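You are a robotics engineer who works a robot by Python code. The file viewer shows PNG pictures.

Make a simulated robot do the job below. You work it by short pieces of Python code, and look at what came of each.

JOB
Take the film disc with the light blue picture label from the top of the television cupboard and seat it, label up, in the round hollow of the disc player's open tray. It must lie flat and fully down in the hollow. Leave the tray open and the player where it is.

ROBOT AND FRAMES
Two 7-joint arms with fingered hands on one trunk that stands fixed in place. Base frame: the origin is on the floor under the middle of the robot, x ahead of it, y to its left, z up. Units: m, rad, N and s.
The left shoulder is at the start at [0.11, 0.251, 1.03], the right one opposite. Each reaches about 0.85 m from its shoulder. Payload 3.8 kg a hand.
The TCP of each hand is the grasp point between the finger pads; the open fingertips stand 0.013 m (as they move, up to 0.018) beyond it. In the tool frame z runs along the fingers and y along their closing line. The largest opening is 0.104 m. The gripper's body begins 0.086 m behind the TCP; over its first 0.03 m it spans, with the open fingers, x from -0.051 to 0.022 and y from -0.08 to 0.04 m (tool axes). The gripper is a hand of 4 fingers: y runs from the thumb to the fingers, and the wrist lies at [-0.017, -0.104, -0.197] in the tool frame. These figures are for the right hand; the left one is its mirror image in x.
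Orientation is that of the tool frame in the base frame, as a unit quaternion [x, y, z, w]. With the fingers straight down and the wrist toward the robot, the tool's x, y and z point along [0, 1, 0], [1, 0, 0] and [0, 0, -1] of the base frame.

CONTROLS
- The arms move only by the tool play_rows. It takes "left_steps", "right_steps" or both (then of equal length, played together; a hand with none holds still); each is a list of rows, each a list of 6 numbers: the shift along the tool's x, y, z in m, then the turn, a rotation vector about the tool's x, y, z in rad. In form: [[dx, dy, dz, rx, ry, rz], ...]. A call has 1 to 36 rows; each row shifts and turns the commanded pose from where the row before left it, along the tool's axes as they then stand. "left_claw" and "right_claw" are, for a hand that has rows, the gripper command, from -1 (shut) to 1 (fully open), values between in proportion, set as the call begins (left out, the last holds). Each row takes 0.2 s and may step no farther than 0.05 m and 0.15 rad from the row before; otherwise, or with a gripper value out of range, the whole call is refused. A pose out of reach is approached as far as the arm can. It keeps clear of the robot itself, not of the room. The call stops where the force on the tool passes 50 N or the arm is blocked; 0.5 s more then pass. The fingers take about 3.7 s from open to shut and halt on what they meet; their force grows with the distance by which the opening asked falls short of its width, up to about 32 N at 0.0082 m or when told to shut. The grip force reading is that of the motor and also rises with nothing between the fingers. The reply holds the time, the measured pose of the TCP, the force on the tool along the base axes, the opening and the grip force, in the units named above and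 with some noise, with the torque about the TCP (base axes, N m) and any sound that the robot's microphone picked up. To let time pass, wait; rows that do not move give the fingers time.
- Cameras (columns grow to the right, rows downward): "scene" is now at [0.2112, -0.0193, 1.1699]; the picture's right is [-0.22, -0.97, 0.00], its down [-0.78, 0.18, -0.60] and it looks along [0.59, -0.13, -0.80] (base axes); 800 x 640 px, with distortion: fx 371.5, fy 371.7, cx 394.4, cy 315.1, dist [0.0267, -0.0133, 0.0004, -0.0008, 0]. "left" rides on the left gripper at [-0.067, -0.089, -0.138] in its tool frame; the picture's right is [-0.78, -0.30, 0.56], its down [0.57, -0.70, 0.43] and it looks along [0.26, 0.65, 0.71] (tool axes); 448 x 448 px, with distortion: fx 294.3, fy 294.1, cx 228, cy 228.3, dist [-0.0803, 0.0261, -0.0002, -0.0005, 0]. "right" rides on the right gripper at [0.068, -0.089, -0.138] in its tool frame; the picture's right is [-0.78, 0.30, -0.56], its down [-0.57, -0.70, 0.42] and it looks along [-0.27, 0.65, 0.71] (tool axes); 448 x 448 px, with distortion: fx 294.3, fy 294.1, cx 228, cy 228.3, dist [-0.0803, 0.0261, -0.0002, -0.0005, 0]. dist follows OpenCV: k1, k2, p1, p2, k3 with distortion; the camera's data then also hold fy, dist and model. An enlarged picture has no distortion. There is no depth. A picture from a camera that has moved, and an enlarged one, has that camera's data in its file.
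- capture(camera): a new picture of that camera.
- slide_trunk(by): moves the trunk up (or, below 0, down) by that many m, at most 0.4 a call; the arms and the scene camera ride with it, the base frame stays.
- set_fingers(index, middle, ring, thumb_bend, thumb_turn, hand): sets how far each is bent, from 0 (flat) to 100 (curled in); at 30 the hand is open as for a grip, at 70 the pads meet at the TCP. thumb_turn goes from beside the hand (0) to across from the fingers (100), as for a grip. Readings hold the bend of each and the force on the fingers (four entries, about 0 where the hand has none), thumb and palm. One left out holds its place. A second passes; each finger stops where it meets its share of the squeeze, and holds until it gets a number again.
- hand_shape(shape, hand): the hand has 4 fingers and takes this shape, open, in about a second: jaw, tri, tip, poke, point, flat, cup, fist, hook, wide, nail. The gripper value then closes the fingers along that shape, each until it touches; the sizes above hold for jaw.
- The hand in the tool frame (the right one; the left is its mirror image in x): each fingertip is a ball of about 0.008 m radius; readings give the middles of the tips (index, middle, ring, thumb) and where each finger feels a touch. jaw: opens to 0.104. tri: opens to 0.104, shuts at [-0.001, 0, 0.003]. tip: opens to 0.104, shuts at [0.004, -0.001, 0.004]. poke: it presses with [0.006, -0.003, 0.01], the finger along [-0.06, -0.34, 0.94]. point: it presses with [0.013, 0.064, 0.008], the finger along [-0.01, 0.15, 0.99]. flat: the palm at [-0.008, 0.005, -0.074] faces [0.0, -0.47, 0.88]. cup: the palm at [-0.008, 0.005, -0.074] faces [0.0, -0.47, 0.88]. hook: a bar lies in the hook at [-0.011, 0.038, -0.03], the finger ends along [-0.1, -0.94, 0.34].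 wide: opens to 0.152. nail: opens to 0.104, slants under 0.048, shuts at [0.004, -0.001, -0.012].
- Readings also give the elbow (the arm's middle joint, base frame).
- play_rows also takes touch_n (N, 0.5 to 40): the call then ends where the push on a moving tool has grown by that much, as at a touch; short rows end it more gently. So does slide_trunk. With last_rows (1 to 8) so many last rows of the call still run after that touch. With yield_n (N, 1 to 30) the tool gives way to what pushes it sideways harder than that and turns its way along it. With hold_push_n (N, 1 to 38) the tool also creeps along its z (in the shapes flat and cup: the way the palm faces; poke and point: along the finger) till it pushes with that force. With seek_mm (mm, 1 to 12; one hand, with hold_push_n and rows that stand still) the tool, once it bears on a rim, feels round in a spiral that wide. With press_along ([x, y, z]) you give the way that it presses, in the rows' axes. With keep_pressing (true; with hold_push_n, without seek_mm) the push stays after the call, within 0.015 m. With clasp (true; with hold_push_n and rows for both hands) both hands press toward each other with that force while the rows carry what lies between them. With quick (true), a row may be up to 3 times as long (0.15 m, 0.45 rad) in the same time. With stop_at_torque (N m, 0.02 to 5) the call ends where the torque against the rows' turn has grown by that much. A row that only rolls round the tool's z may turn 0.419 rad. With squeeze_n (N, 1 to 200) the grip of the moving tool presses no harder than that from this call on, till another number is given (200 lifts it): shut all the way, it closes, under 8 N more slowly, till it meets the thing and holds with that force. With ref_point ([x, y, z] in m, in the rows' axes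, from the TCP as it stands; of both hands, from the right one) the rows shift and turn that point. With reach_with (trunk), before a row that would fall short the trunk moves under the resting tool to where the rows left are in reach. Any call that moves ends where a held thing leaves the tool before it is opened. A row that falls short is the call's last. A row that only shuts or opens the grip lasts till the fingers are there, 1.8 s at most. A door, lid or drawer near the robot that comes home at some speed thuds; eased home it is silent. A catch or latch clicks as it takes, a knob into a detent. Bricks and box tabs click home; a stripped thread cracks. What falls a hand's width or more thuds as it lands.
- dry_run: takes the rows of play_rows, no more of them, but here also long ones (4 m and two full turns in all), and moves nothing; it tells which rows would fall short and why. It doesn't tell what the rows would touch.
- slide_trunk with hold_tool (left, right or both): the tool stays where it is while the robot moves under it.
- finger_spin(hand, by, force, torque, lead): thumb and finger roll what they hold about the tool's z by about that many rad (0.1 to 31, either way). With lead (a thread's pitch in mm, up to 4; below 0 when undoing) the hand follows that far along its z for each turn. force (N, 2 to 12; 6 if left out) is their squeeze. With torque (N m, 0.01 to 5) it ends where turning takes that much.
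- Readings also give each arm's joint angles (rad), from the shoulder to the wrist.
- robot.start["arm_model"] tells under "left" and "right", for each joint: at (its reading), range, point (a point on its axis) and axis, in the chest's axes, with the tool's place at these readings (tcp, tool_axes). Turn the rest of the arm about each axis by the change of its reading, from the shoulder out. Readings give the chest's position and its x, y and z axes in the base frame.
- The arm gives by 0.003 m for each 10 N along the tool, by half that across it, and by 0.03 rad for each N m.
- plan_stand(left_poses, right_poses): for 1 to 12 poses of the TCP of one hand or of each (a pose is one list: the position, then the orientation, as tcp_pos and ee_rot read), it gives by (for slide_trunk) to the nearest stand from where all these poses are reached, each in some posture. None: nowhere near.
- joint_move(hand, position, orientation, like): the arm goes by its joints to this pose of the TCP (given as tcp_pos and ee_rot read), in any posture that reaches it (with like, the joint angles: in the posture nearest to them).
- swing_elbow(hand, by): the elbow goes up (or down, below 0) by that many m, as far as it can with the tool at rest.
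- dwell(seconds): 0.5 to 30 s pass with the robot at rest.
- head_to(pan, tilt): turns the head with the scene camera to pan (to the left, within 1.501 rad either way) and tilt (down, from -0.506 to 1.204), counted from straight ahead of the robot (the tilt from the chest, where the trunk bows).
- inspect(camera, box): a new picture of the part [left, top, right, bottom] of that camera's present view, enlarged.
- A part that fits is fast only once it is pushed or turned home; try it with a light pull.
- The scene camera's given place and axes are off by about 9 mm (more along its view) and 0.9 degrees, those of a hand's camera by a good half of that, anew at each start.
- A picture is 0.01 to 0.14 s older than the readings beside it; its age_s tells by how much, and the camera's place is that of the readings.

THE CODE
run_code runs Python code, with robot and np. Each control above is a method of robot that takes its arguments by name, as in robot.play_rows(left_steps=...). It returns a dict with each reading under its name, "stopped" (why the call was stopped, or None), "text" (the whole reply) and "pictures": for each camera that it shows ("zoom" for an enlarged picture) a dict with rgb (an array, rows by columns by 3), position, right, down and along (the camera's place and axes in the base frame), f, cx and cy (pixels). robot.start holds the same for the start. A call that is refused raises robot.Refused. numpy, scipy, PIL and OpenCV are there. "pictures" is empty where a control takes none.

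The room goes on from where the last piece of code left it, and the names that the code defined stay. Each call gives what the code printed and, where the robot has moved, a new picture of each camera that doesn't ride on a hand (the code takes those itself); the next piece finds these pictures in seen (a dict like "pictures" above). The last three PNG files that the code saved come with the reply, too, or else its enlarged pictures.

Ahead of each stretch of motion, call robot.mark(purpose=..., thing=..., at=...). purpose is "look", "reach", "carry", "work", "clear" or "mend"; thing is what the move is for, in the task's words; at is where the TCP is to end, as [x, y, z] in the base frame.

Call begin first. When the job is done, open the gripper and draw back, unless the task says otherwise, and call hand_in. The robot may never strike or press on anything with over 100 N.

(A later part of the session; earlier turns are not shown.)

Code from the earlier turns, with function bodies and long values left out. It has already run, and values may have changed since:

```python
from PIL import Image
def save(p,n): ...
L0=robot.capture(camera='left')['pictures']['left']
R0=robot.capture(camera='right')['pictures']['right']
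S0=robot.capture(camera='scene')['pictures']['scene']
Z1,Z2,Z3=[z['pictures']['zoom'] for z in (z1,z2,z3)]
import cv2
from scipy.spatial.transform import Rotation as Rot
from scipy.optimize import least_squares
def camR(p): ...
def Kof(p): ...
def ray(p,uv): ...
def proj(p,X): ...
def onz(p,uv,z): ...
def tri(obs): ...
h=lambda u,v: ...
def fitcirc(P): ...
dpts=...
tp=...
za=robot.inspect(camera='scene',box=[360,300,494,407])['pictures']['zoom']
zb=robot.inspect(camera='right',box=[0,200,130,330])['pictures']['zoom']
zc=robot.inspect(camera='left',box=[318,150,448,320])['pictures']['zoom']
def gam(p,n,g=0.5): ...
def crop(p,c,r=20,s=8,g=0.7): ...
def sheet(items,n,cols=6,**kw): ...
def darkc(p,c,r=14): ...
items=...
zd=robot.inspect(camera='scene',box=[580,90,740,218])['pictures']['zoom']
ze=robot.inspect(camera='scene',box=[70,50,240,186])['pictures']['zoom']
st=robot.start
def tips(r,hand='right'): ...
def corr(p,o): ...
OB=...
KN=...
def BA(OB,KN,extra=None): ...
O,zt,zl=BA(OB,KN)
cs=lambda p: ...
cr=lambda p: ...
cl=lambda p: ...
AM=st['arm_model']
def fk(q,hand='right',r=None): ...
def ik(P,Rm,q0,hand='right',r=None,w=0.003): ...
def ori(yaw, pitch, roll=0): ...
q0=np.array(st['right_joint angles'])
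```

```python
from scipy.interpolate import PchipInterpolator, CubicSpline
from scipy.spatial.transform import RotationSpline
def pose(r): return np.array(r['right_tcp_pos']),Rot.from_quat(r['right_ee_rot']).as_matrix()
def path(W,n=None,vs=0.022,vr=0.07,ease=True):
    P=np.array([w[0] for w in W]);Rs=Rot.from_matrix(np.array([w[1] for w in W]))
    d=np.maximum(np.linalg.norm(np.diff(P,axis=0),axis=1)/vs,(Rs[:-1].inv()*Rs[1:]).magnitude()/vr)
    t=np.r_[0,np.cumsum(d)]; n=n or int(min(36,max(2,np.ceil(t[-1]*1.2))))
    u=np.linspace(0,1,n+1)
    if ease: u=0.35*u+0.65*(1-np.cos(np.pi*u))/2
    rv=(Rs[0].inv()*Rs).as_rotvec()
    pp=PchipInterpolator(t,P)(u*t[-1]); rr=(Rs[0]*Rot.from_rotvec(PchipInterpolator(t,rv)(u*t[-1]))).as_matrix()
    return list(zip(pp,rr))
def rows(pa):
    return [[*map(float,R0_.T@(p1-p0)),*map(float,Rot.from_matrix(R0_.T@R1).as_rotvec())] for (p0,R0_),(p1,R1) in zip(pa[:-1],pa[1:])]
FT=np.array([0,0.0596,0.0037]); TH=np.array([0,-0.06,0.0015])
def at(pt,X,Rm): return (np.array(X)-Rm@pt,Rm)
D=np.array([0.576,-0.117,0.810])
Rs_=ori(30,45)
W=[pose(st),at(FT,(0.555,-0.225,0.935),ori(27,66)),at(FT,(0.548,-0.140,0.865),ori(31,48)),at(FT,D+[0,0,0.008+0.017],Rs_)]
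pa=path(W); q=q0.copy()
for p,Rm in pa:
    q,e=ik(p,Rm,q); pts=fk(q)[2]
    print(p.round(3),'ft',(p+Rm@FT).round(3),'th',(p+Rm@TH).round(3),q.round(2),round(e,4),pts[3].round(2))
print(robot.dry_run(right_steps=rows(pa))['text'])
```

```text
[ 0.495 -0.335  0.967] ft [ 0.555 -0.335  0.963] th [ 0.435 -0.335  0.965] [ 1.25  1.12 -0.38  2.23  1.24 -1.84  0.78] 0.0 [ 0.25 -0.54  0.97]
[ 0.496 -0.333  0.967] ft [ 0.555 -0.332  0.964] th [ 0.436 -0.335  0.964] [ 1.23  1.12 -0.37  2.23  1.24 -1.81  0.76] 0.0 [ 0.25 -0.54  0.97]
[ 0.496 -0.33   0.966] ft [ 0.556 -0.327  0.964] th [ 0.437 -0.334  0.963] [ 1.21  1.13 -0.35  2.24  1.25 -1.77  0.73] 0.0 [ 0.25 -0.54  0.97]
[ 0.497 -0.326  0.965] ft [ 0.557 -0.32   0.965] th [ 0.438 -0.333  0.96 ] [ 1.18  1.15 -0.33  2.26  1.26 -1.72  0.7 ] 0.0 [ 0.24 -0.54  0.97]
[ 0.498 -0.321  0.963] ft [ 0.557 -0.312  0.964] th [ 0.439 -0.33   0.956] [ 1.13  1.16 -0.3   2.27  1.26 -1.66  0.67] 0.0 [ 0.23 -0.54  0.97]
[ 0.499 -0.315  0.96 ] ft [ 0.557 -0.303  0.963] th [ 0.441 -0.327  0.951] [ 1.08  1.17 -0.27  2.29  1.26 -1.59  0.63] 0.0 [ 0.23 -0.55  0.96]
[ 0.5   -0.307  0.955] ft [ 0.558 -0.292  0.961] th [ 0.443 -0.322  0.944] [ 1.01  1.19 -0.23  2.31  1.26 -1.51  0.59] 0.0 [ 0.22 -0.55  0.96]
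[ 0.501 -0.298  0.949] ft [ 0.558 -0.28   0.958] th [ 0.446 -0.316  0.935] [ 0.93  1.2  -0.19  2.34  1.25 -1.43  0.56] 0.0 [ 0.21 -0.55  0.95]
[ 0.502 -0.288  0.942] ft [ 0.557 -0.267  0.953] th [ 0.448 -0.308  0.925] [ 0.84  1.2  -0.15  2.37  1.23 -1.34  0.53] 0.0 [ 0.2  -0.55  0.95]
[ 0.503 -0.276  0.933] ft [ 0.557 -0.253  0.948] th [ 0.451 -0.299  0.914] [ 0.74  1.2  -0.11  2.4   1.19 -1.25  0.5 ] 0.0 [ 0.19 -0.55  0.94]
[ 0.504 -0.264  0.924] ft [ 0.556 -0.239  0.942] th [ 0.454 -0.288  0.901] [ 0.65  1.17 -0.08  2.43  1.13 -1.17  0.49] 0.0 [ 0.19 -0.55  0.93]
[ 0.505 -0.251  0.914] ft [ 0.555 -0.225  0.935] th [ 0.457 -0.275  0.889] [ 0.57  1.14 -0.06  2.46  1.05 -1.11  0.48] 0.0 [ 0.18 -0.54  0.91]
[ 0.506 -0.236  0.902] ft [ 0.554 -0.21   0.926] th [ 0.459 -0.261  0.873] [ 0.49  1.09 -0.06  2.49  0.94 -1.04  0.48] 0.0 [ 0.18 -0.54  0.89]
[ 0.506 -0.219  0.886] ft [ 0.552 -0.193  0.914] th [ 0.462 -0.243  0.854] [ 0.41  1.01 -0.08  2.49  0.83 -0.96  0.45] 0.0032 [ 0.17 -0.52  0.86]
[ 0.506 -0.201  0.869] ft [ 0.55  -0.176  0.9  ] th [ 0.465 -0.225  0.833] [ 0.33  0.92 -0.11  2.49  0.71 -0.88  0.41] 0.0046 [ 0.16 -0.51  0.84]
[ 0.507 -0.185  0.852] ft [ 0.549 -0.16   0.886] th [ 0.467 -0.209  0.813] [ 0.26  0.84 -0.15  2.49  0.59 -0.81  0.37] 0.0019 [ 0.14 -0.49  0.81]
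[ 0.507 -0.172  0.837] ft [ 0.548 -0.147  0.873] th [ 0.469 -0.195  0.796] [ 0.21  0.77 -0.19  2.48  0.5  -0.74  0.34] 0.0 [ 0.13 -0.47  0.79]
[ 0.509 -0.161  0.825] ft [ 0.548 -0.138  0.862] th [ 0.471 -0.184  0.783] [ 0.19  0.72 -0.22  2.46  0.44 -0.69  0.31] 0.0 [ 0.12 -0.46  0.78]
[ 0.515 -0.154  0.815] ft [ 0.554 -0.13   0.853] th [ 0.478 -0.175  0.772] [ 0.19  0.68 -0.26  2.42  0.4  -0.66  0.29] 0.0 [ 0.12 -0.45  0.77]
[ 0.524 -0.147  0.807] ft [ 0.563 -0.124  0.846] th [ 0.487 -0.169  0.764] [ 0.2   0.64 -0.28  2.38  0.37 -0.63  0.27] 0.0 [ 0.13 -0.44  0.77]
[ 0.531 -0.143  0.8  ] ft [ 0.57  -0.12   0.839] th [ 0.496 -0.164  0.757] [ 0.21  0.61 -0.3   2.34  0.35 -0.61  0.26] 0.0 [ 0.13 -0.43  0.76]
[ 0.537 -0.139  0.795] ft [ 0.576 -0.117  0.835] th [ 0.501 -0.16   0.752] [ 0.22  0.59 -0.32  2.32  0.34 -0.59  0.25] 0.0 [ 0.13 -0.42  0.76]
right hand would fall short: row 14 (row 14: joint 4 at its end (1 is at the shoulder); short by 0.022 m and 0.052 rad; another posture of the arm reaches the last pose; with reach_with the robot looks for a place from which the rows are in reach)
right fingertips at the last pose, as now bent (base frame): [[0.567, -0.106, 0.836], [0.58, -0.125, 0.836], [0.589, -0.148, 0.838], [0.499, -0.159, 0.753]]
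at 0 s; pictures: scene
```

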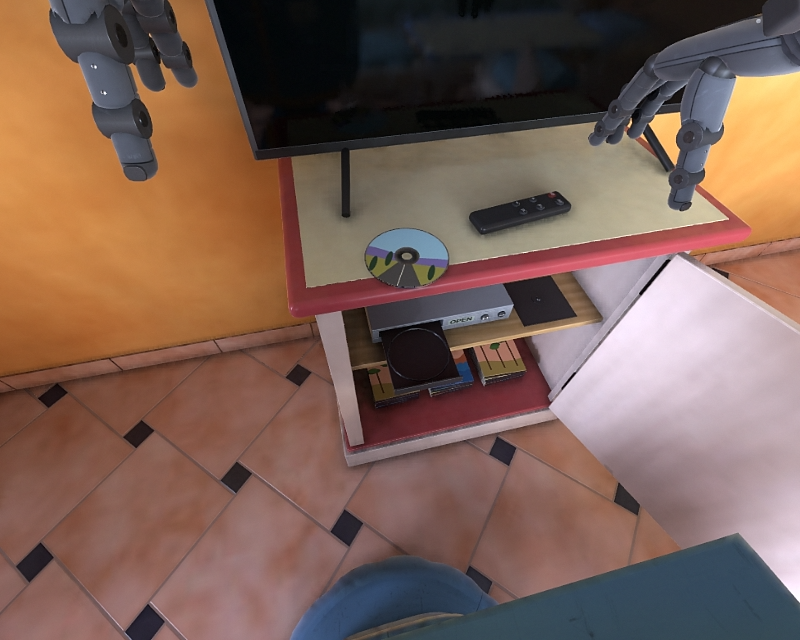

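```python
Rs_=ori(30,46)
W=[pose(st),at(FT,(0.566,-0.255,0.925),ori(27,60)),at(FT,(0.560,-0.152,0.860),ori(32,47)),at(FT,D+[-0.001,0,0.008+0.014],Rs_)]
pa=path(W); q=q0.copy()
for p,Rm in pa:
    q,e=ik(p,Rm,q); pts=fk(q)[2]
    print('ft',(p+Rm@FT).round(3),'th',(p+Rm@TH).round(3),q.round(2),round(e,4),pts[3].round(2))
print(robot.dry_run(right_steps=rows(pa))['text']); print(np.abs(np.array(rows(pa))).max(0))
```

```text
ft [ 0.555 -0.335  0.963] th [ 0.435 -0.335  0.965] [ 1.25  1.12 -0.38  2.23  1.24 -1.84  0.78] 0.0 [ 0.25 -0.54  0.97]
ft [ 0.556 -0.334  0.963] th [ 0.436 -0.336  0.963] [ 1.22  1.13 -0.36  2.24  1.24 -1.8   0.76] 0.0 [ 0.25 -0.54  0.97]
ft [ 0.558 -0.331  0.963] th [ 0.438 -0.338  0.96 ] [ 1.18  1.16 -0.33  2.25  1.24 -1.74  0.73] 0.0 [ 0.24 -0.54  0.97]
ft [ 0.559 -0.328  0.963] th [ 0.44  -0.339  0.955] [ 1.12  1.18 -0.3   2.26  1.24 -1.67  0.7 ] 0.0 [ 0.23 -0.55  0.97]
ft [ 0.561 -0.324  0.962] th [ 0.443 -0.34   0.95 ] [ 1.04  1.22 -0.25  2.28  1.25 -1.58  0.66] 0.0 [ 0.22 -0.55  0.97]
ft [ 0.563 -0.319  0.961] th [ 0.447 -0.34   0.943] [ 0.95  1.25 -0.19  2.3   1.24 -1.48  0.62] 0.0 [ 0.2  -0.55  0.97]
ft [ 0.565 -0.312  0.958] th [ 0.45  -0.338  0.935] [ 0.83  1.27 -0.12  2.32  1.24 -1.37  0.58] 0.0 [ 0.19 -0.56  0.97]
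ft [ 0.566 -0.304  0.955] th [ 0.454 -0.336  0.925] [ 0.69  1.27 -0.02  2.33  1.22 -1.28  0.54] 0.0 [ 0.18 -0.56  0.96]
ft [ 0.567 -0.295  0.95 ] th [ 0.458 -0.332  0.915] [ 0.56  1.24  0.07  2.35  1.19 -1.21  0.48] 0.0 [ 0.17 -0.56  0.94]
ft [ 0.567 -0.285  0.945] th [ 0.463 -0.326  0.903] [ 0.47  1.18  0.14  2.37  1.16 -1.15  0.42] 0.0 [ 0.16 -0.55  0.92]
ft [ 0.567 -0.275  0.939] th [ 0.467 -0.319  0.891] [ 0.39  1.13  0.17  2.38  1.12 -1.09  0.36] 0.0 [ 0.16 -0.54  0.9 ]
ft [ 0.567 -0.264  0.932] th [ 0.47  -0.311  0.878] [ 0.32  1.08  0.19  2.39  1.09 -1.02  0.3 ] 0.0 [ 0.15 -0.54  0.89]
ft [ 0.566 -0.254  0.924] th [ 0.473 -0.301  0.866] [ 0.27  1.03  0.19  2.4   1.04 -0.96  0.26] 0.0 [ 0.14 -0.53  0.87]
ft [ 0.565 -0.239  0.915] th [ 0.476 -0.287  0.851] [ 0.23  0.97  0.16  2.42  0.99 -0.89  0.22] 0.0 [ 0.14 -0.52  0.85]
ft [ 0.563 -0.221  0.904] th [ 0.478 -0.269  0.835] [ 0.2   0.9   0.11  2.42  0.91 -0.83  0.19] 0.0 [ 0.13 -0.5   0.83]
ft [ 0.561 -0.2    0.891] th [ 0.48  -0.248  0.818] [ 0.18  0.82  0.04  2.42  0.83 -0.77  0.16] 0.0 [ 0.13 -0.49  0.81]
ft [ 0.56  -0.181  0.879] th [ 0.482 -0.229  0.803] [ 0.17  0.75 -0.02  2.42  0.76 -0.73  0.12] 0.0 [ 0.12 -0.47  0.79]
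ft [ 0.56  -0.164  0.868] th [ 0.484 -0.211  0.789] [ 0.17  0.69 -0.08  2.41  0.69 -0.7   0.1 ] 0.0 [ 0.12 -0.45  0.78]
ft [ 0.56  -0.15   0.858] th [ 0.485 -0.197  0.778] [ 0.16  0.64 -0.12  2.39  0.64 -0.68  0.08] 0.0 [ 0.12 -0.44  0.77]
ft [ 0.563 -0.138  0.85 ] th [ 0.488 -0.185  0.769] [ 0.17  0.59 -0.16  2.37  0.58 -0.67  0.06] 0.0 [ 0.12 -0.43  0.76]
ft [ 0.568 -0.129  0.842] th [ 0.492 -0.175  0.761] [ 0.17  0.54 -0.19  2.35  0.53 -0.67  0.05] 0.0 [ 0.12 -0.41  0.75]
ft [ 0.572 -0.122  0.836] th [ 0.496 -0.167  0.755] [ 0.18  0.5  -0.22  2.34  0.49 -0.67  0.05] 0.0 [ 0.12 -0.4   0.74]
ft [ 0.575 -0.117  0.832] th [ 0.499 -0.161  0.751] [ 0.18  0.47 -0.23  2.32  0.46 -0.67  0.04] 0.0 [ 0.12 -0.39  0.74]
every row is in reach
right fingertips at the last pose, as now bent (base frame): [[0.566, -0.107, 0.834], [0.579, -0.126, 0.834], [0.588, -0.148, 0.836], [0.497, -0.161, 0.752]]
[0.0175 0.0022 0.0176 0.0532 0.0135 0.0489]
at 0 s; pictures: scene
```

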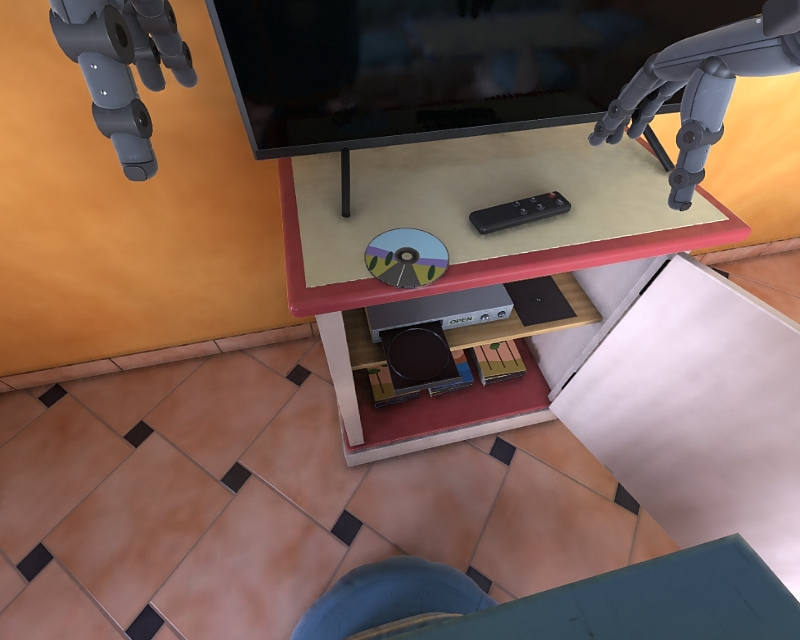

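```python
def show(r):
    print('stopped',r['stopped'],'t',r['time'])
    for k in ('tcp_pos','ft_force','torque','finger_gap','grip_force','bend','finger forces','joint angles','elbow'): print(' ',k,r['right_'+k])
    p,Rm=pose(r); B=np.array([[0,1,0],[0,0,1],[1,0,0.]]).T
    print('  ypr',Rot.from_matrix(Rm@B.T).as_euler('ZYX',degrees=True).round(1)); print(tips(r))
    ex=[k for k in r if k not in st and k!='pictures']
    for k in ex: print(' ',k,r[k])
robot.mark(purpose='reach',thing='film disc with the light blue picture label',at=list(map(float,pa[-1][0])))
r=robot.play_rows(right_steps=rows(pa)); show(r); print(pa[-1][0]); r1=r
R1=robot.capture(camera='right')['pictures']['right']
def big(p,n,g=0.8): Image.fromarray((255*(p['rgb']/255.)**g).astype(np.uint8)).resize((896,896),Image.LANCZOS).save(n)
big(R1,'r.png')
Z4=robot.inspect(camera='scene',box=[320,180,520,340])['pictures']['zoom'];save(Z4,'z.png')
print(proj(cs(Z4),tips(r)), Z4['position'])
```

```text
stopped None t 5.4
  tcp_pos [0.535, -0.1398, 0.7943]
  ft_force [-0.9, 0.8, -0.4]
  torque [0.0, 0.04, 0.02]
  finger_gap 0.1037
  grip_force 0.0
  bend [30.0, 30.0, 30.0, 30.0, 98.0]
  finger forces [0.0, 0.1, 0.0, 0.1, 0.0, 0.1]
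  joint angles [0.483, 0.939, -0.71, 2.34, -0.143, -0.585, 1.005]
  elbow [0.1804, -0.5, 0.8359]
  ypr [30.  46.1  0. ]
[[ 0.5684 -0.1078  0.833 ]
 [ 0.5806 -0.1268  0.833 ]
 [ 0.59   -0.1488  0.8361]
 [ 0.4988 -0.1608  0.7517]]
  right joints allow a turn about the tool's z of [1.745, -5.061]
[ 0.5356 -0.1397  0.7933]
[[328.772  272.4069]
 [374.5232 240.0761]
 [429.9406 205.9531]
 [513.9622 551.9246]] [ 0.2109 -0.0189  1.1702]
at 5 s; pictures: scene, r.png, z.png
```

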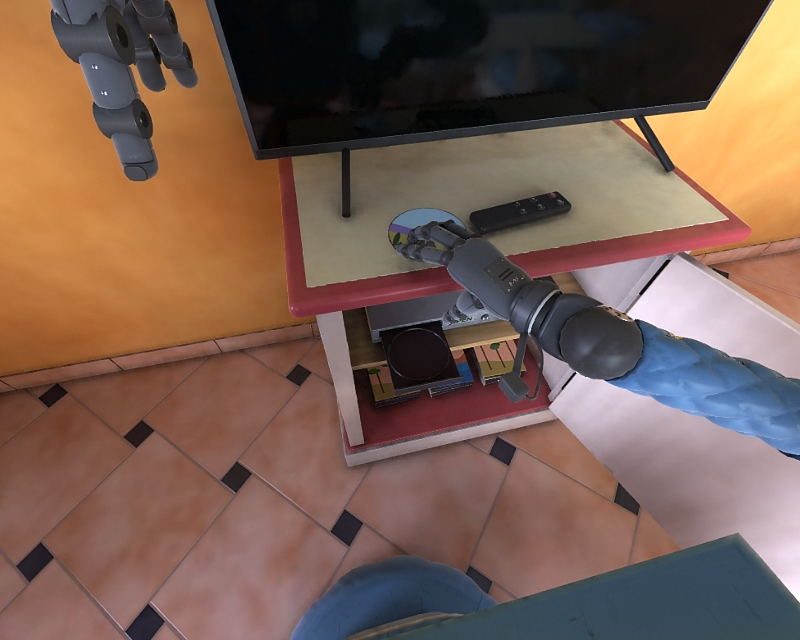

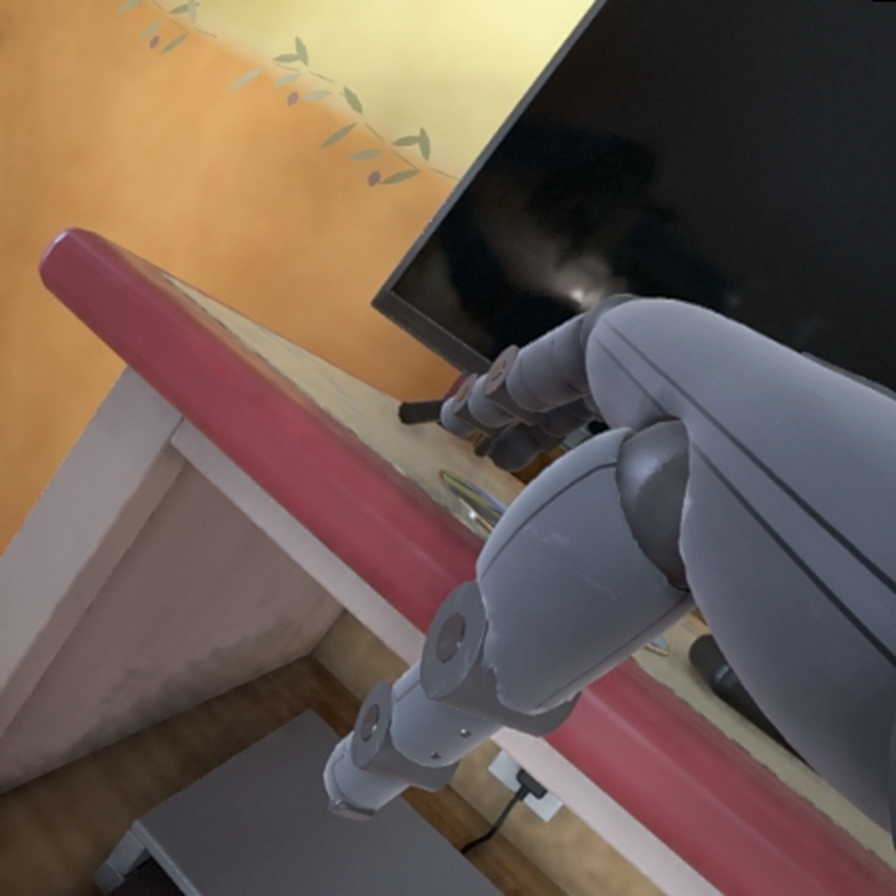

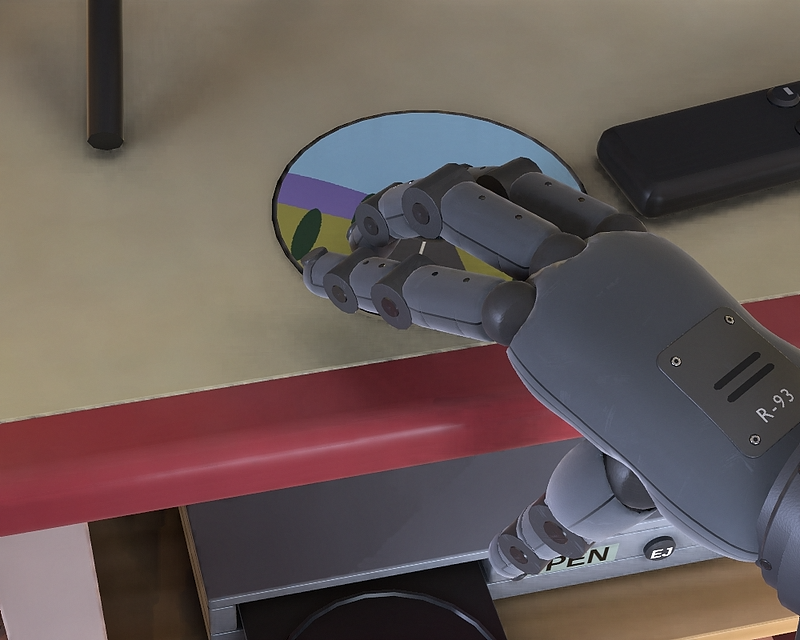

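```python
Z5=robot.inspect(camera='scene',box=[360,180,500,292])['pictures']['zoom'];save(Z5,'z.png')
d2=[(272,208),(283,170),(315,139),(360,118),(410,110),(470,116),(520,132),(560,158),(585,190),(281,248),(298,272)]
print(fitcirc(onz(cs(Z4),d2,0.811)))
R1z=robot.inspect(camera='right',box=[180,180,360,360])['pictures']['zoom'];big(R1z,'rz.png')
R1y=robot.inspect(camera='right',box=[10,100,130,220])['pictures']['zoom'];big(R1y,'ry.png')
print(R1['position'])
print(r['text'])
```

```text
(array([ 0.6159, -0.1584]), np.float64(0.05936478484820559), np.float64(0.00031206467283175925))
[ 0.3637 -0.161   0.8297]
time: 5.4
left_tcp_pos: [0.4846, 0.0793, 1.0618]
left_ee_rot: [0.707, 0.708, 0.0, -0.001]
left_ft_force: [0.3, 0.8, -0.2]
left_torque: [0.02, 0.03, -0.01]
left_finger_gap: 0.1036
left_grip_force: 0.1
left_shape: jaw
left_bend: [30.0, 30.0, 30.0, 30.0, 98.0]
left_finger forces: [0.0, 0.1, 0.1, 0.0, 0.1, 0.1]
left_fingertips: [[-0.0119, 0.0595, 0.0033], [0.0113, 0.0602, 0.0042], [0.0346, 0.0596, -0.0002], [-0.0001, -0.0609, 0.001]]
left_joint angles: [2.082, 0.431, -1.063, 2.005, 1.381, -2.014, 1.442]
left_elbow: [0.3987, 0.3604, 1.124]
right_tcp_pos: [0.535, -0.1398, 0.7943]
right_ee_rot: [0.464, 0.803, 0.324, 0.187]
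right_ft_force: [-0.9, 0.8, -0.4]
right_torque: [0.0, 0.04, 0.02]
right_finger_gap: 0.1037
right_grip_force: 0.0
right_shape: jaw
right_bend: [30.0, 30.0, 30.0, 30.0, 98.0]
right_finger forces: [0.0, 0.1, 0.0, 0.1, 0.0, 0.1]
right_fingertips: [[0.0111, 0.0592, 0.0033], [-0.0115, 0.06, 0.0041], [-0.0353, 0.0601, -0.0002], [-0.0001, -0.0597, 0.0017]]
right_joint angles: [0.483, 0.939, -0.71, 2.34, -0.143, -0.585, 1.005]
right_elbow: [0.1804, -0.5, 0.8359]
right joints allow a turn about the tool's z of: [1.745, -5.061]
trunk travel left (down, up): [-0.185, 0.571]
chest position: [0.0944, -0.0006, 1.0343]
chest axes: [[0.9699, 0.0002, -0.2435], [0.0, 1.0, 0.0006], [0.2435, -0.0005, 0.9699]]
head pan, tilt: [-0.223, 0.918]
at 5 s; pictures: z.png, rz.png, ry.png
```

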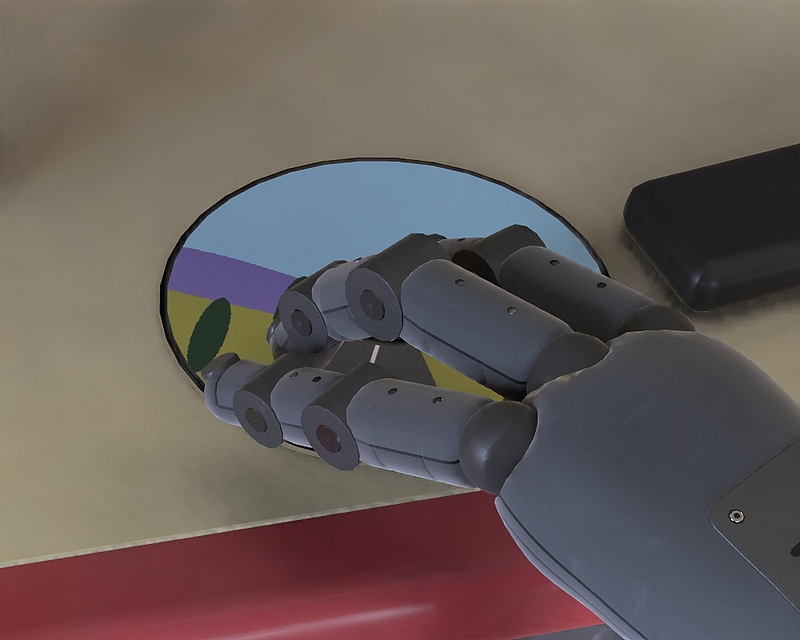

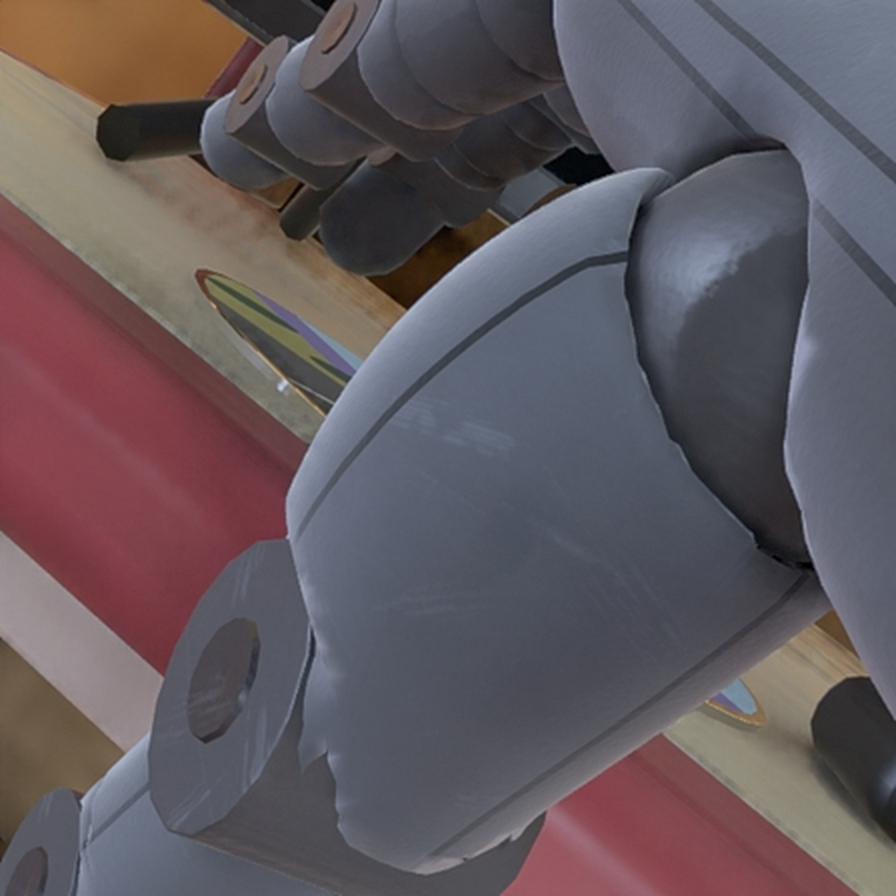

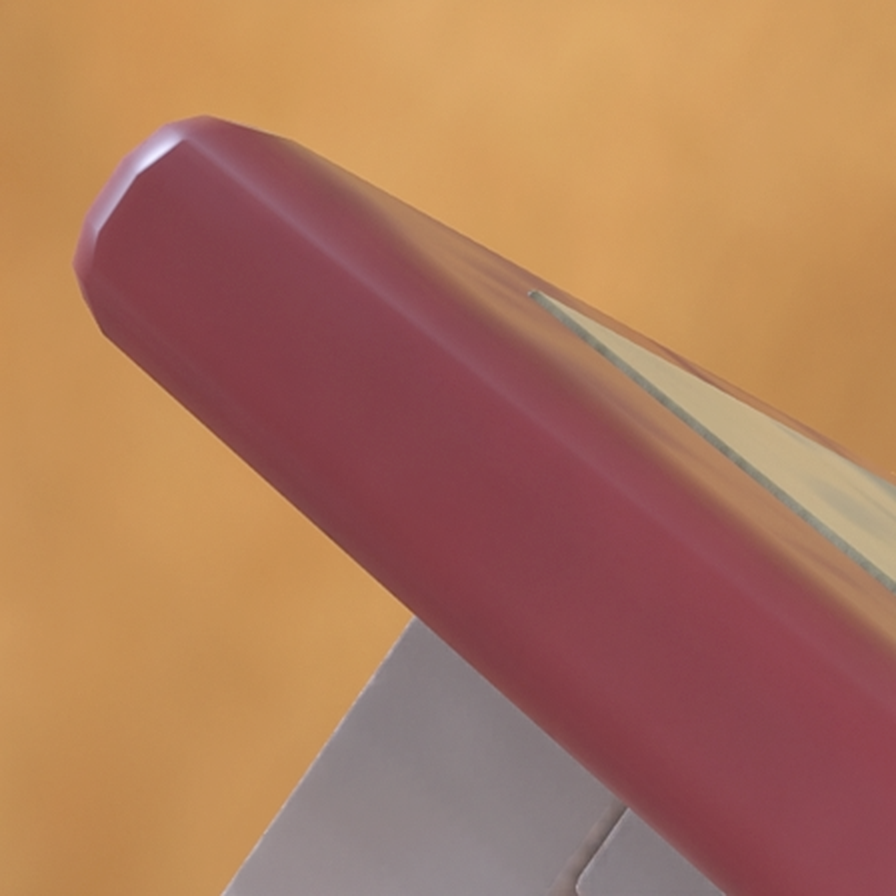

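```python
OB['matL'][0].append(('r',R1y,h(531,292)))
KN+= [('s',Z4,(326,274),tips(r1)[0]),('s',Z4,(513,556),tips(r1)[3])]
print(proj(cr(R1z),tips(r1))*2, proj(cr(R1),tips(r1))*2)
KN+= [('r',R1z,h(252,138),tips(r1)[0]),('r',R1z,h(372,224),tips(r1)[2])][:1]
O,zt,zl=BA(OB,KN);print(O)
print('disc',fitcirc(onz(cs(Z4),d2,zt+.0015)))
p,Rm=pose(r1)
for nm,a,b in (('h1',(556,531),h(222,681)),('h2',(518,555),h(25,885)),('ipip',(391,308),h(334,32)),('idip',(339,294),h(253,76))):
    X,e=tri([(cs(Z4),a),(cr(R1z),b)]);print(nm,X,e,Rm.T@(X-p))
X,e=tri([(cs(Z4),(640,470)),(cr(R1),h(690,505))]);print('ball',X,e,Rm.T@(X-p))
def onx(p,uv,x):
    d=ray(p,uv);return p['position']+d*(x-p['position'][0])/d[0]
print('top lower edge',onx(cr(R1y),h(600,790),0.514),onx(cr(R1),h(380,590),0.514))
for dz in (.015,.02,.025):
  print('edge silhouette',dz,onz(cs(Z1),[(10,574),(400,506),(790,441)],zt-dz)[:,0],onz(cr(zb),[(10,101),(240,234),(440,349)],zt-dz)[:,0],onz(cl(zc),[(200,396),(440,260)],zt-dz)[:,0])
print('player corner',tri([(cs(za),(72,182)),(cr(R1),h(135,821))]))
print('rail', onx(cr(R1),h(173,444),0.54),onx(cr(R1),h(185,420),0.54), onx(cs(Z4),(90,522),0.54),onx(cr(R1),h(173,444),0.53), onx(cs(Z4),(90,522),0.53))
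```

```text
[[298.6733 139.4388]
 [408.4004 223.2505]
 [538.4019 296.6339]
 [ 76.2291 996.9502]] [[481.7204 415.9981]
 [526.9891 450.597 ]
 [580.3098 480.7979]
 [391.1485 763.3143]]
cost 11.664107742937123 n 39 zt,zl [0.8052 0.5209] [0.0009 0.0025]
t1 [0.8953 0.1741 0.    ] [0.0034 0.0029 0.0005]
t2 [ 0.5943  0.3745 -0.    ] [0.0031 0.0027 0.0005]
t3 [0.391  0.0744 0.    ] [0.0028 0.0021 0.0005]
t4 [ 0.4905 -0.4282 -0.    ] [0.0028 0.0023 0.0005]
matL [0.5516 0.0256 0.8051] [0.001  0.0008 0.0008]
matR [ 0.5509 -0.6244  0.8052] [0.0014 0.0022 0.001 ]
hole [ 0.5798 -0.1182  0.8068] [0.0011 0.0008 0.001 ]
red [ 0.6433 -0.3669  0.8268] [0.0018 0.0014 0.0017]
P [ 0.6144 -0.3054  0.8276] [0.0015 0.001  0.0015]
AV [ 0.6242 -0.3692  0.8275] [0.0017 0.0014 0.0017]
lipR [ 0.5151 -0.2245  0.5209] [0.0017 0.0012 0.0025]
lipL [ 0.515  -0.0864  0.5209] [0.0017 0.0011 0.0025]
{'s': array([-0.0038,  0.0004, -0.0078,  0.0016,  0.0021, -0.0034]), 'l': array([-0.0016, -0.0018, -0.0034,  0.0025, -0.0003, -0.0038]), 'r': array([ 0.0071,  0.001 , -0.0002, -0.0019, -0.004 ,  0.0088])}
disc (array([ 0.6219, -0.1607]), np.float64(0.06018040704809736), np.float64(0.0003204316411156083))
h1 [ 0.4717 -0.1596  0.799 ] [0.0008, 0.0008] [ 0.0145 -0.0434 -0.0483]
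h2 [ 0.4858 -0.1555  0.7691] [0.0005, 0.0005] [ 0.011  -0.0538 -0.0169]
ipip [ 0.5321 -0.1183  0.8486] [0.0007, 0.0007] [ 0.0201  0.0436 -0.0334]
idip [ 0.5517 -0.1068  0.8391] [0.0005, 0.0005] [ 0.0202  0.0534 -0.0107]
ball [ 0.458  -0.1755  0.8422] [0.0005, 0.0005] [ 0.0075 -0.0277 -0.0932]
top lower edge [ 0.514  -0.0495  0.7806] [ 0.514  -0.1333  0.7821]
edge silhouette 0.015 [0.5155 0.5157 0.515 ] [0.5194 0.5188 0.5183] [0.5172 0.5184]
edge silhouette 0.02 [0.5195 0.5197 0.519 ] [0.5212 0.5205 0.5201] [0.5187 0.5199]
edge silhouette 0.025 [0.5235 0.5237 0.523 ] [0.5229 0.5223 0.5218] [0.5202 0.5214]
player corner (array([ 0.6528, -0.0695,  0.5344]), [0.0008, 0.0008])
rail [ 0.54   -0.0346  0.762 ] [ 0.54   -0.033   0.7716] [ 0.54   -0.0155  0.7591] [ 0.53   -0.0422  0.7661] [ 0.53   -0.0154  0.7716]
at 5 s; pictures: none, as the robot has not moved
```

```python
KN+= [('r',R1z,h(372,224),tips(r1)[1]),('r',R1,h(357,779),tips(r1)[3])]
O,zt,zl=BA(OB,KN);print(O)
c,rad,_=fitcirc(onz(cs(Z4),d2,zt+.0015));print('disc',c,rad)
D=np.array([*c,zt+.0015])
Rs_=ori(10,50)
W=[pose(r),at(FT,(0.589,-0.143,0.826),ori(19,48)),at(FT,D+[-0.017,0,0.008+0.005],Rs_)]
pa=path(W,vs=0.01,vr=0.06); dr=robot.dry_run(right_steps=rows(pa)); print(dr['text'],len(pa))
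if 'every row is in reach' in dr['text'] and abs(zt-0.805)<0.002:
    robot.mark(purpose='reach',thing='film disc with the light blue picture label',at=list(map(float,pa[-1][0])))
    r=robot.play_rows(right_steps=rows(pa)); show(r); r2=r
    R2=robot.capture(camera='right')['pictures']['right'];big(R2,'r.png')
    Z6=robot.inspect(camera='scene',box=[320,180,520,340])['pictures']['zoom'];save(Z6,'z.png')
```

```text
cost 13.414020452434517 n 43 zt,zl [0.8055 0.5208] [0.0008 0.0025]
t1 [0.8959 0.1738 0.    ] [0.0034 0.0029 0.0005]
t2 [ 0.5949  0.3742 -0.    ] [0.0031 0.0026 0.0005]
t3 [0.3916 0.0741 0.    ] [0.0027 0.0021 0.0005]
t4 [ 0.491  -0.4285 -0.    ] [0.0027 0.0023 0.0005]
matL [0.5519 0.0253 0.8055] [0.0009 0.0008 0.0007]
matR [ 0.5515 -0.6242  0.8055] [0.0014 0.002  0.001 ]
hole [ 0.58   -0.1183  0.8071] [0.0011 0.0008 0.001 ]
red [ 0.6439 -0.3671  0.8268] [0.0018 0.0013 0.0017]
P [ 0.6151 -0.3057  0.8274] [0.0014 0.0009 0.0015]
AV [ 0.6249 -0.3695  0.8274] [0.0016 0.0012 0.0017]
lipR [ 0.5156 -0.2248  0.5208] [0.0016 0.0011 0.0025]
lipL [ 0.5155 -0.0866  0.5208] [0.0016 0.0011 0.0025]
{'s': array([-0.0037,  0.0002, -0.0075,  0.0019,  0.002 , -0.0036]), 'l': array([-0.0014, -0.0021, -0.003 ,  0.0027, -0.0004, -0.0038]), 'r': array([ 0.0076,  0.0007,  0.0004, -0.0018, -0.0045,  0.0083])}
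disc [ 0.622  -0.1607] 0.060134623001004577
every row is in reach
right fingertips at the last pose, as now bent (base frame): [[0.601, -0.148, 0.821], [0.606, -0.171, 0.821], [0.608, -0.195, 0.824], [0.512, -0.177, 0.746]] 9
stopped None t 7.4
  tcp_pos [0.5577, -0.1703, 0.7853]
  ft_force [-0.9, -0.8, 1.0]
  torque [0.02, -0.01, 0.01]
  finger_gap 0.1037
  grip_force 0.2
  bend [30.0, 30.0, 30.0, 30.0, 98.0]
  finger forces [0.0, 0.0, 0.0, 0.0, 0.1, 0.0]
  joint angles [0.469, 0.759, -0.689, 2.356, -0.291, -1.009, 1.005]
  elbow [0.1913, -0.4592, 0.7932]
  ypr [ 9.8 49.8 -0.3]
[[ 0.6024 -0.151   0.8209]
 [ 0.6074 -0.173   0.8209]
 [ 0.6089 -0.1969  0.8244]
 [ 0.5139 -0.1783  0.7455]]
  right joints allow a turn about the tool's z of [1.571, -5.411]
at 7 s; pictures: scene, r.png, z.png
```

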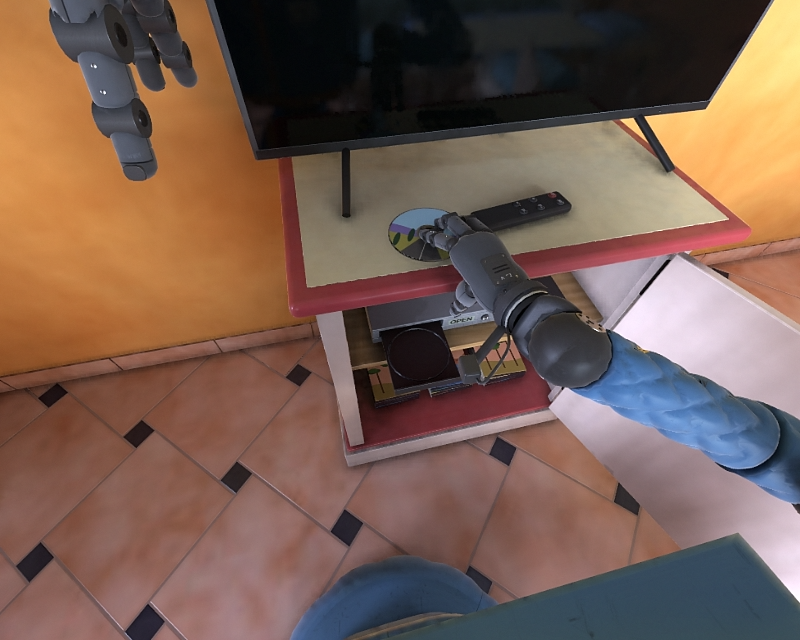

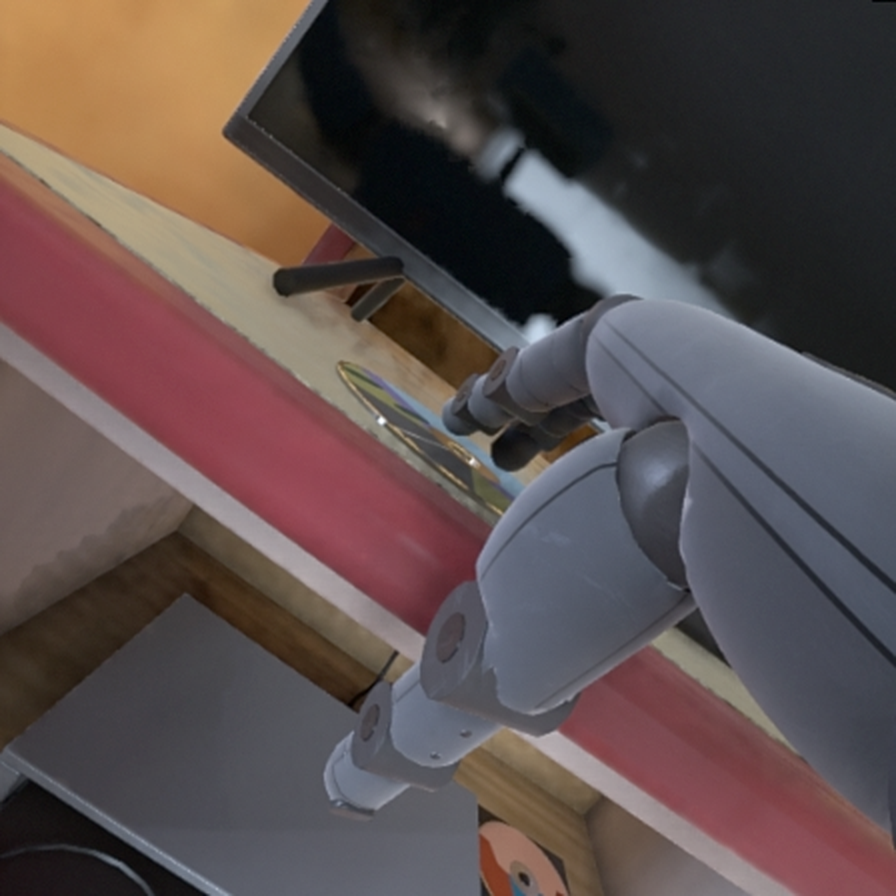

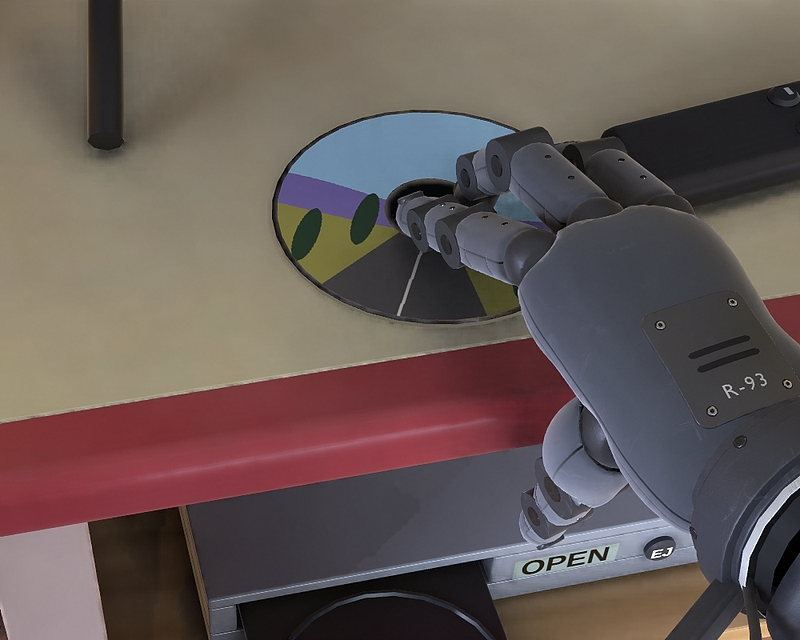

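```python
p,Rm=pose(r)
robot.mark(purpose='reach',thing='film disc with the light blue picture label',at=list(map(float,p+[0,0,-0.0065])))
dn=Rm.T@np.array([0,0,-1.])
r=robot.play_rows(right_steps=[[*map(float,dn*s),0,0,0] for s in [0.002,0.0015]+[0.0008]*7],touch_n=1.5); show(r); r3=r
print(r['text'][-600:])
```

```text
stopped stopped in row 9 (right hand): the force on the tool changed by as much as was asked; the commanded pose now lies on the row's line, as far along as the tool got t 9.8
  tcp_pos [0.5558, -0.1695, 0.7802]
  ft_force [0.1, 0.6, 0.1]
  torque [0.0, -0.04, 0.01]
  finger_gap 0.1037
  grip_force 0.1
  bend [30.0, 30.0, 30.0, 30.0, 98.0]
  finger forces [0.2, 0.6, 0.0, 0.0, 0.0, 0.0]
  joint angles [0.452, 0.754, -0.691, 2.344, -0.312, -0.99, 1.012]
  elbow [0.1841, -0.4556, 0.7947]
  ypr [ 9.9 49.8 -0.4]
[[ 0.6004 -0.15    0.8158]
 [ 0.6055 -0.1721  0.8158]
 [ 0.6071 -0.196   0.8193]
 [ 0.512  -0.1777  0.7404]]
  right_touch [None, [-0.0105, 0.0552, 0.0088], None, None]
  right joints allow a turn about the tool's z of [1.571, -5.411]
  stopped in row 9 (right hand) the force on the tool changed by as much as was asked; the commanded pose now lies on the row's line, as far along as the tool got
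017]]
right_touch: [-, [-0.0105, 0.0552, 0.0088], -, -]
right_joint angles: [0.452, 0.754, -0.691, 2.344, -0.312, -0.99, 1.012]
right_elbow: [0.1841, -0.4556, 0.7947]
right joints allow a turn about the tool's z of: [1.571, -5.411]
trunk travel left (down, up): [-0.185, 0.571]
chest position: [0.0945, -0.0004, 1.0342]
chest axes: [[0.9699, 0.0001, -0.2436], [0.0, 1.0, 0.0004], [0.2436, -0.0004, 0.9699]]
head pan, tilt: [-0.223, 0.918]
stopped in row 9 (right hand): the force on the tool changed by as much as was asked; the commanded pose now lies on the row's line, as far along as the tool got
at 10 s; pictures: scene
```

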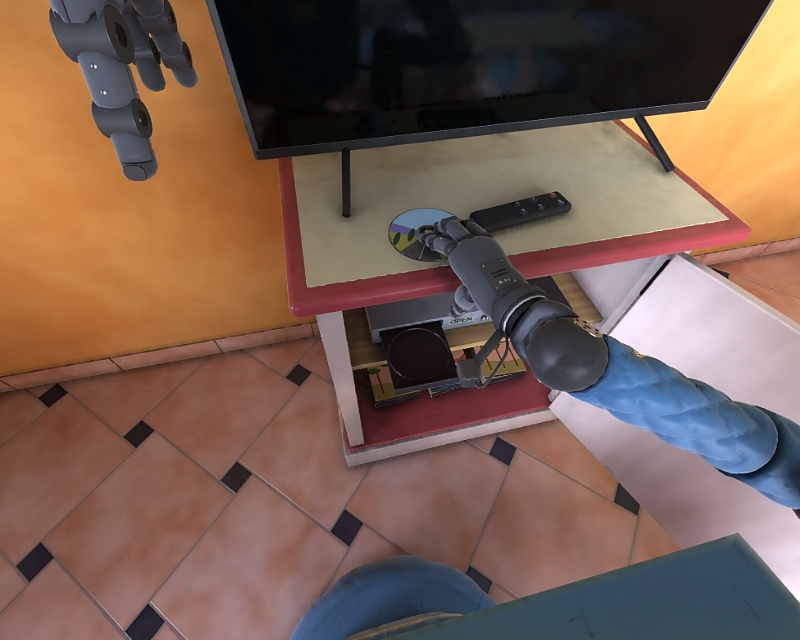

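```python
p,Rm=pose(r); f0=p+Rm@FT
n=14; u=np.linspace(0,1,n+1); u=0.4*u+0.6*(1-np.cos(np.pi*u))/2
f1=np.array([0.529,-0.158,f0[2]-0.0005])
Ra=Rot.from_matrix(Rm); dv=(Rot.from_matrix(ori(32,45))*Ra.inv()).as_rotvec()
pa=[at(FT,f0+(f1-f0)*s,(Rot.from_rotvec(dv*s)*Ra).as_matrix()) for s in u]
rw=[[0.]*6]*2+rows(pa)
dr=robot.dry_run(right_steps=rw); print(dr['text'])
if 'every row is in reach' in dr['text']:
    robot.mark(purpose='work',thing='film disc with the light blue picture label',at=list(map(float,pa[-1][0])))
    r=robot.play_rows(right_steps=rw,hold_push_n=2.5,press_along=list(map(float,ori(20,47.5).T@np.array([0,0,-1.])))); show(r); r4=r
    R3=robot.capture(camera='right')['pictures']['right'];big(R3,'r.png')
    Z7=robot.inspect(camera='scene',box=[350,210,550,370])['pictures']['zoom'];save(Z7,'z.png')
```

```text
every row is in reach
right fingertips at the last pose, as now bent (base frame): [[0.523, -0.148, 0.814], [0.536, -0.166, 0.814], [0.546, -0.188, 0.816], [0.456, -0.203, 0.731]]
stopped None t 13.5
  tcp_pos [0.4925, -0.1811, 0.7744]
  ft_force [1.4, -0.7, 2.4]
  torque [0.07, -0.05, -0.02]
  finger_gap 0.1007
  grip_force 0.1
  bend [32.0, 30.0, 30.0, 30.0, 98.0]
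  finger forces [0.8, 1.5, 0.0, 0.0, 0.1, 0.0]
  joint angles [0.124, 1.075, -0.471, 2.381, -0.379, -0.372, 1.216]
  elbow [0.1146, -0.5258, 0.8628]
  ypr [32.1 45.   0.3]
[[ 0.5227 -0.1484  0.8141]
 [ 0.5372 -0.167   0.8139]
 [ 0.5472 -0.1888  0.8169]
 [ 0.4576 -0.2027  0.731 ]]
  right_touch [[0.0119, 0.0537, 0.0074], [-0.0101, 0.0551, 0.0083], None, None]
  right joints allow a turn about the tool's z of [0.873, -4.712]
at 13 s; pictures: scene, r.png, z.png
```

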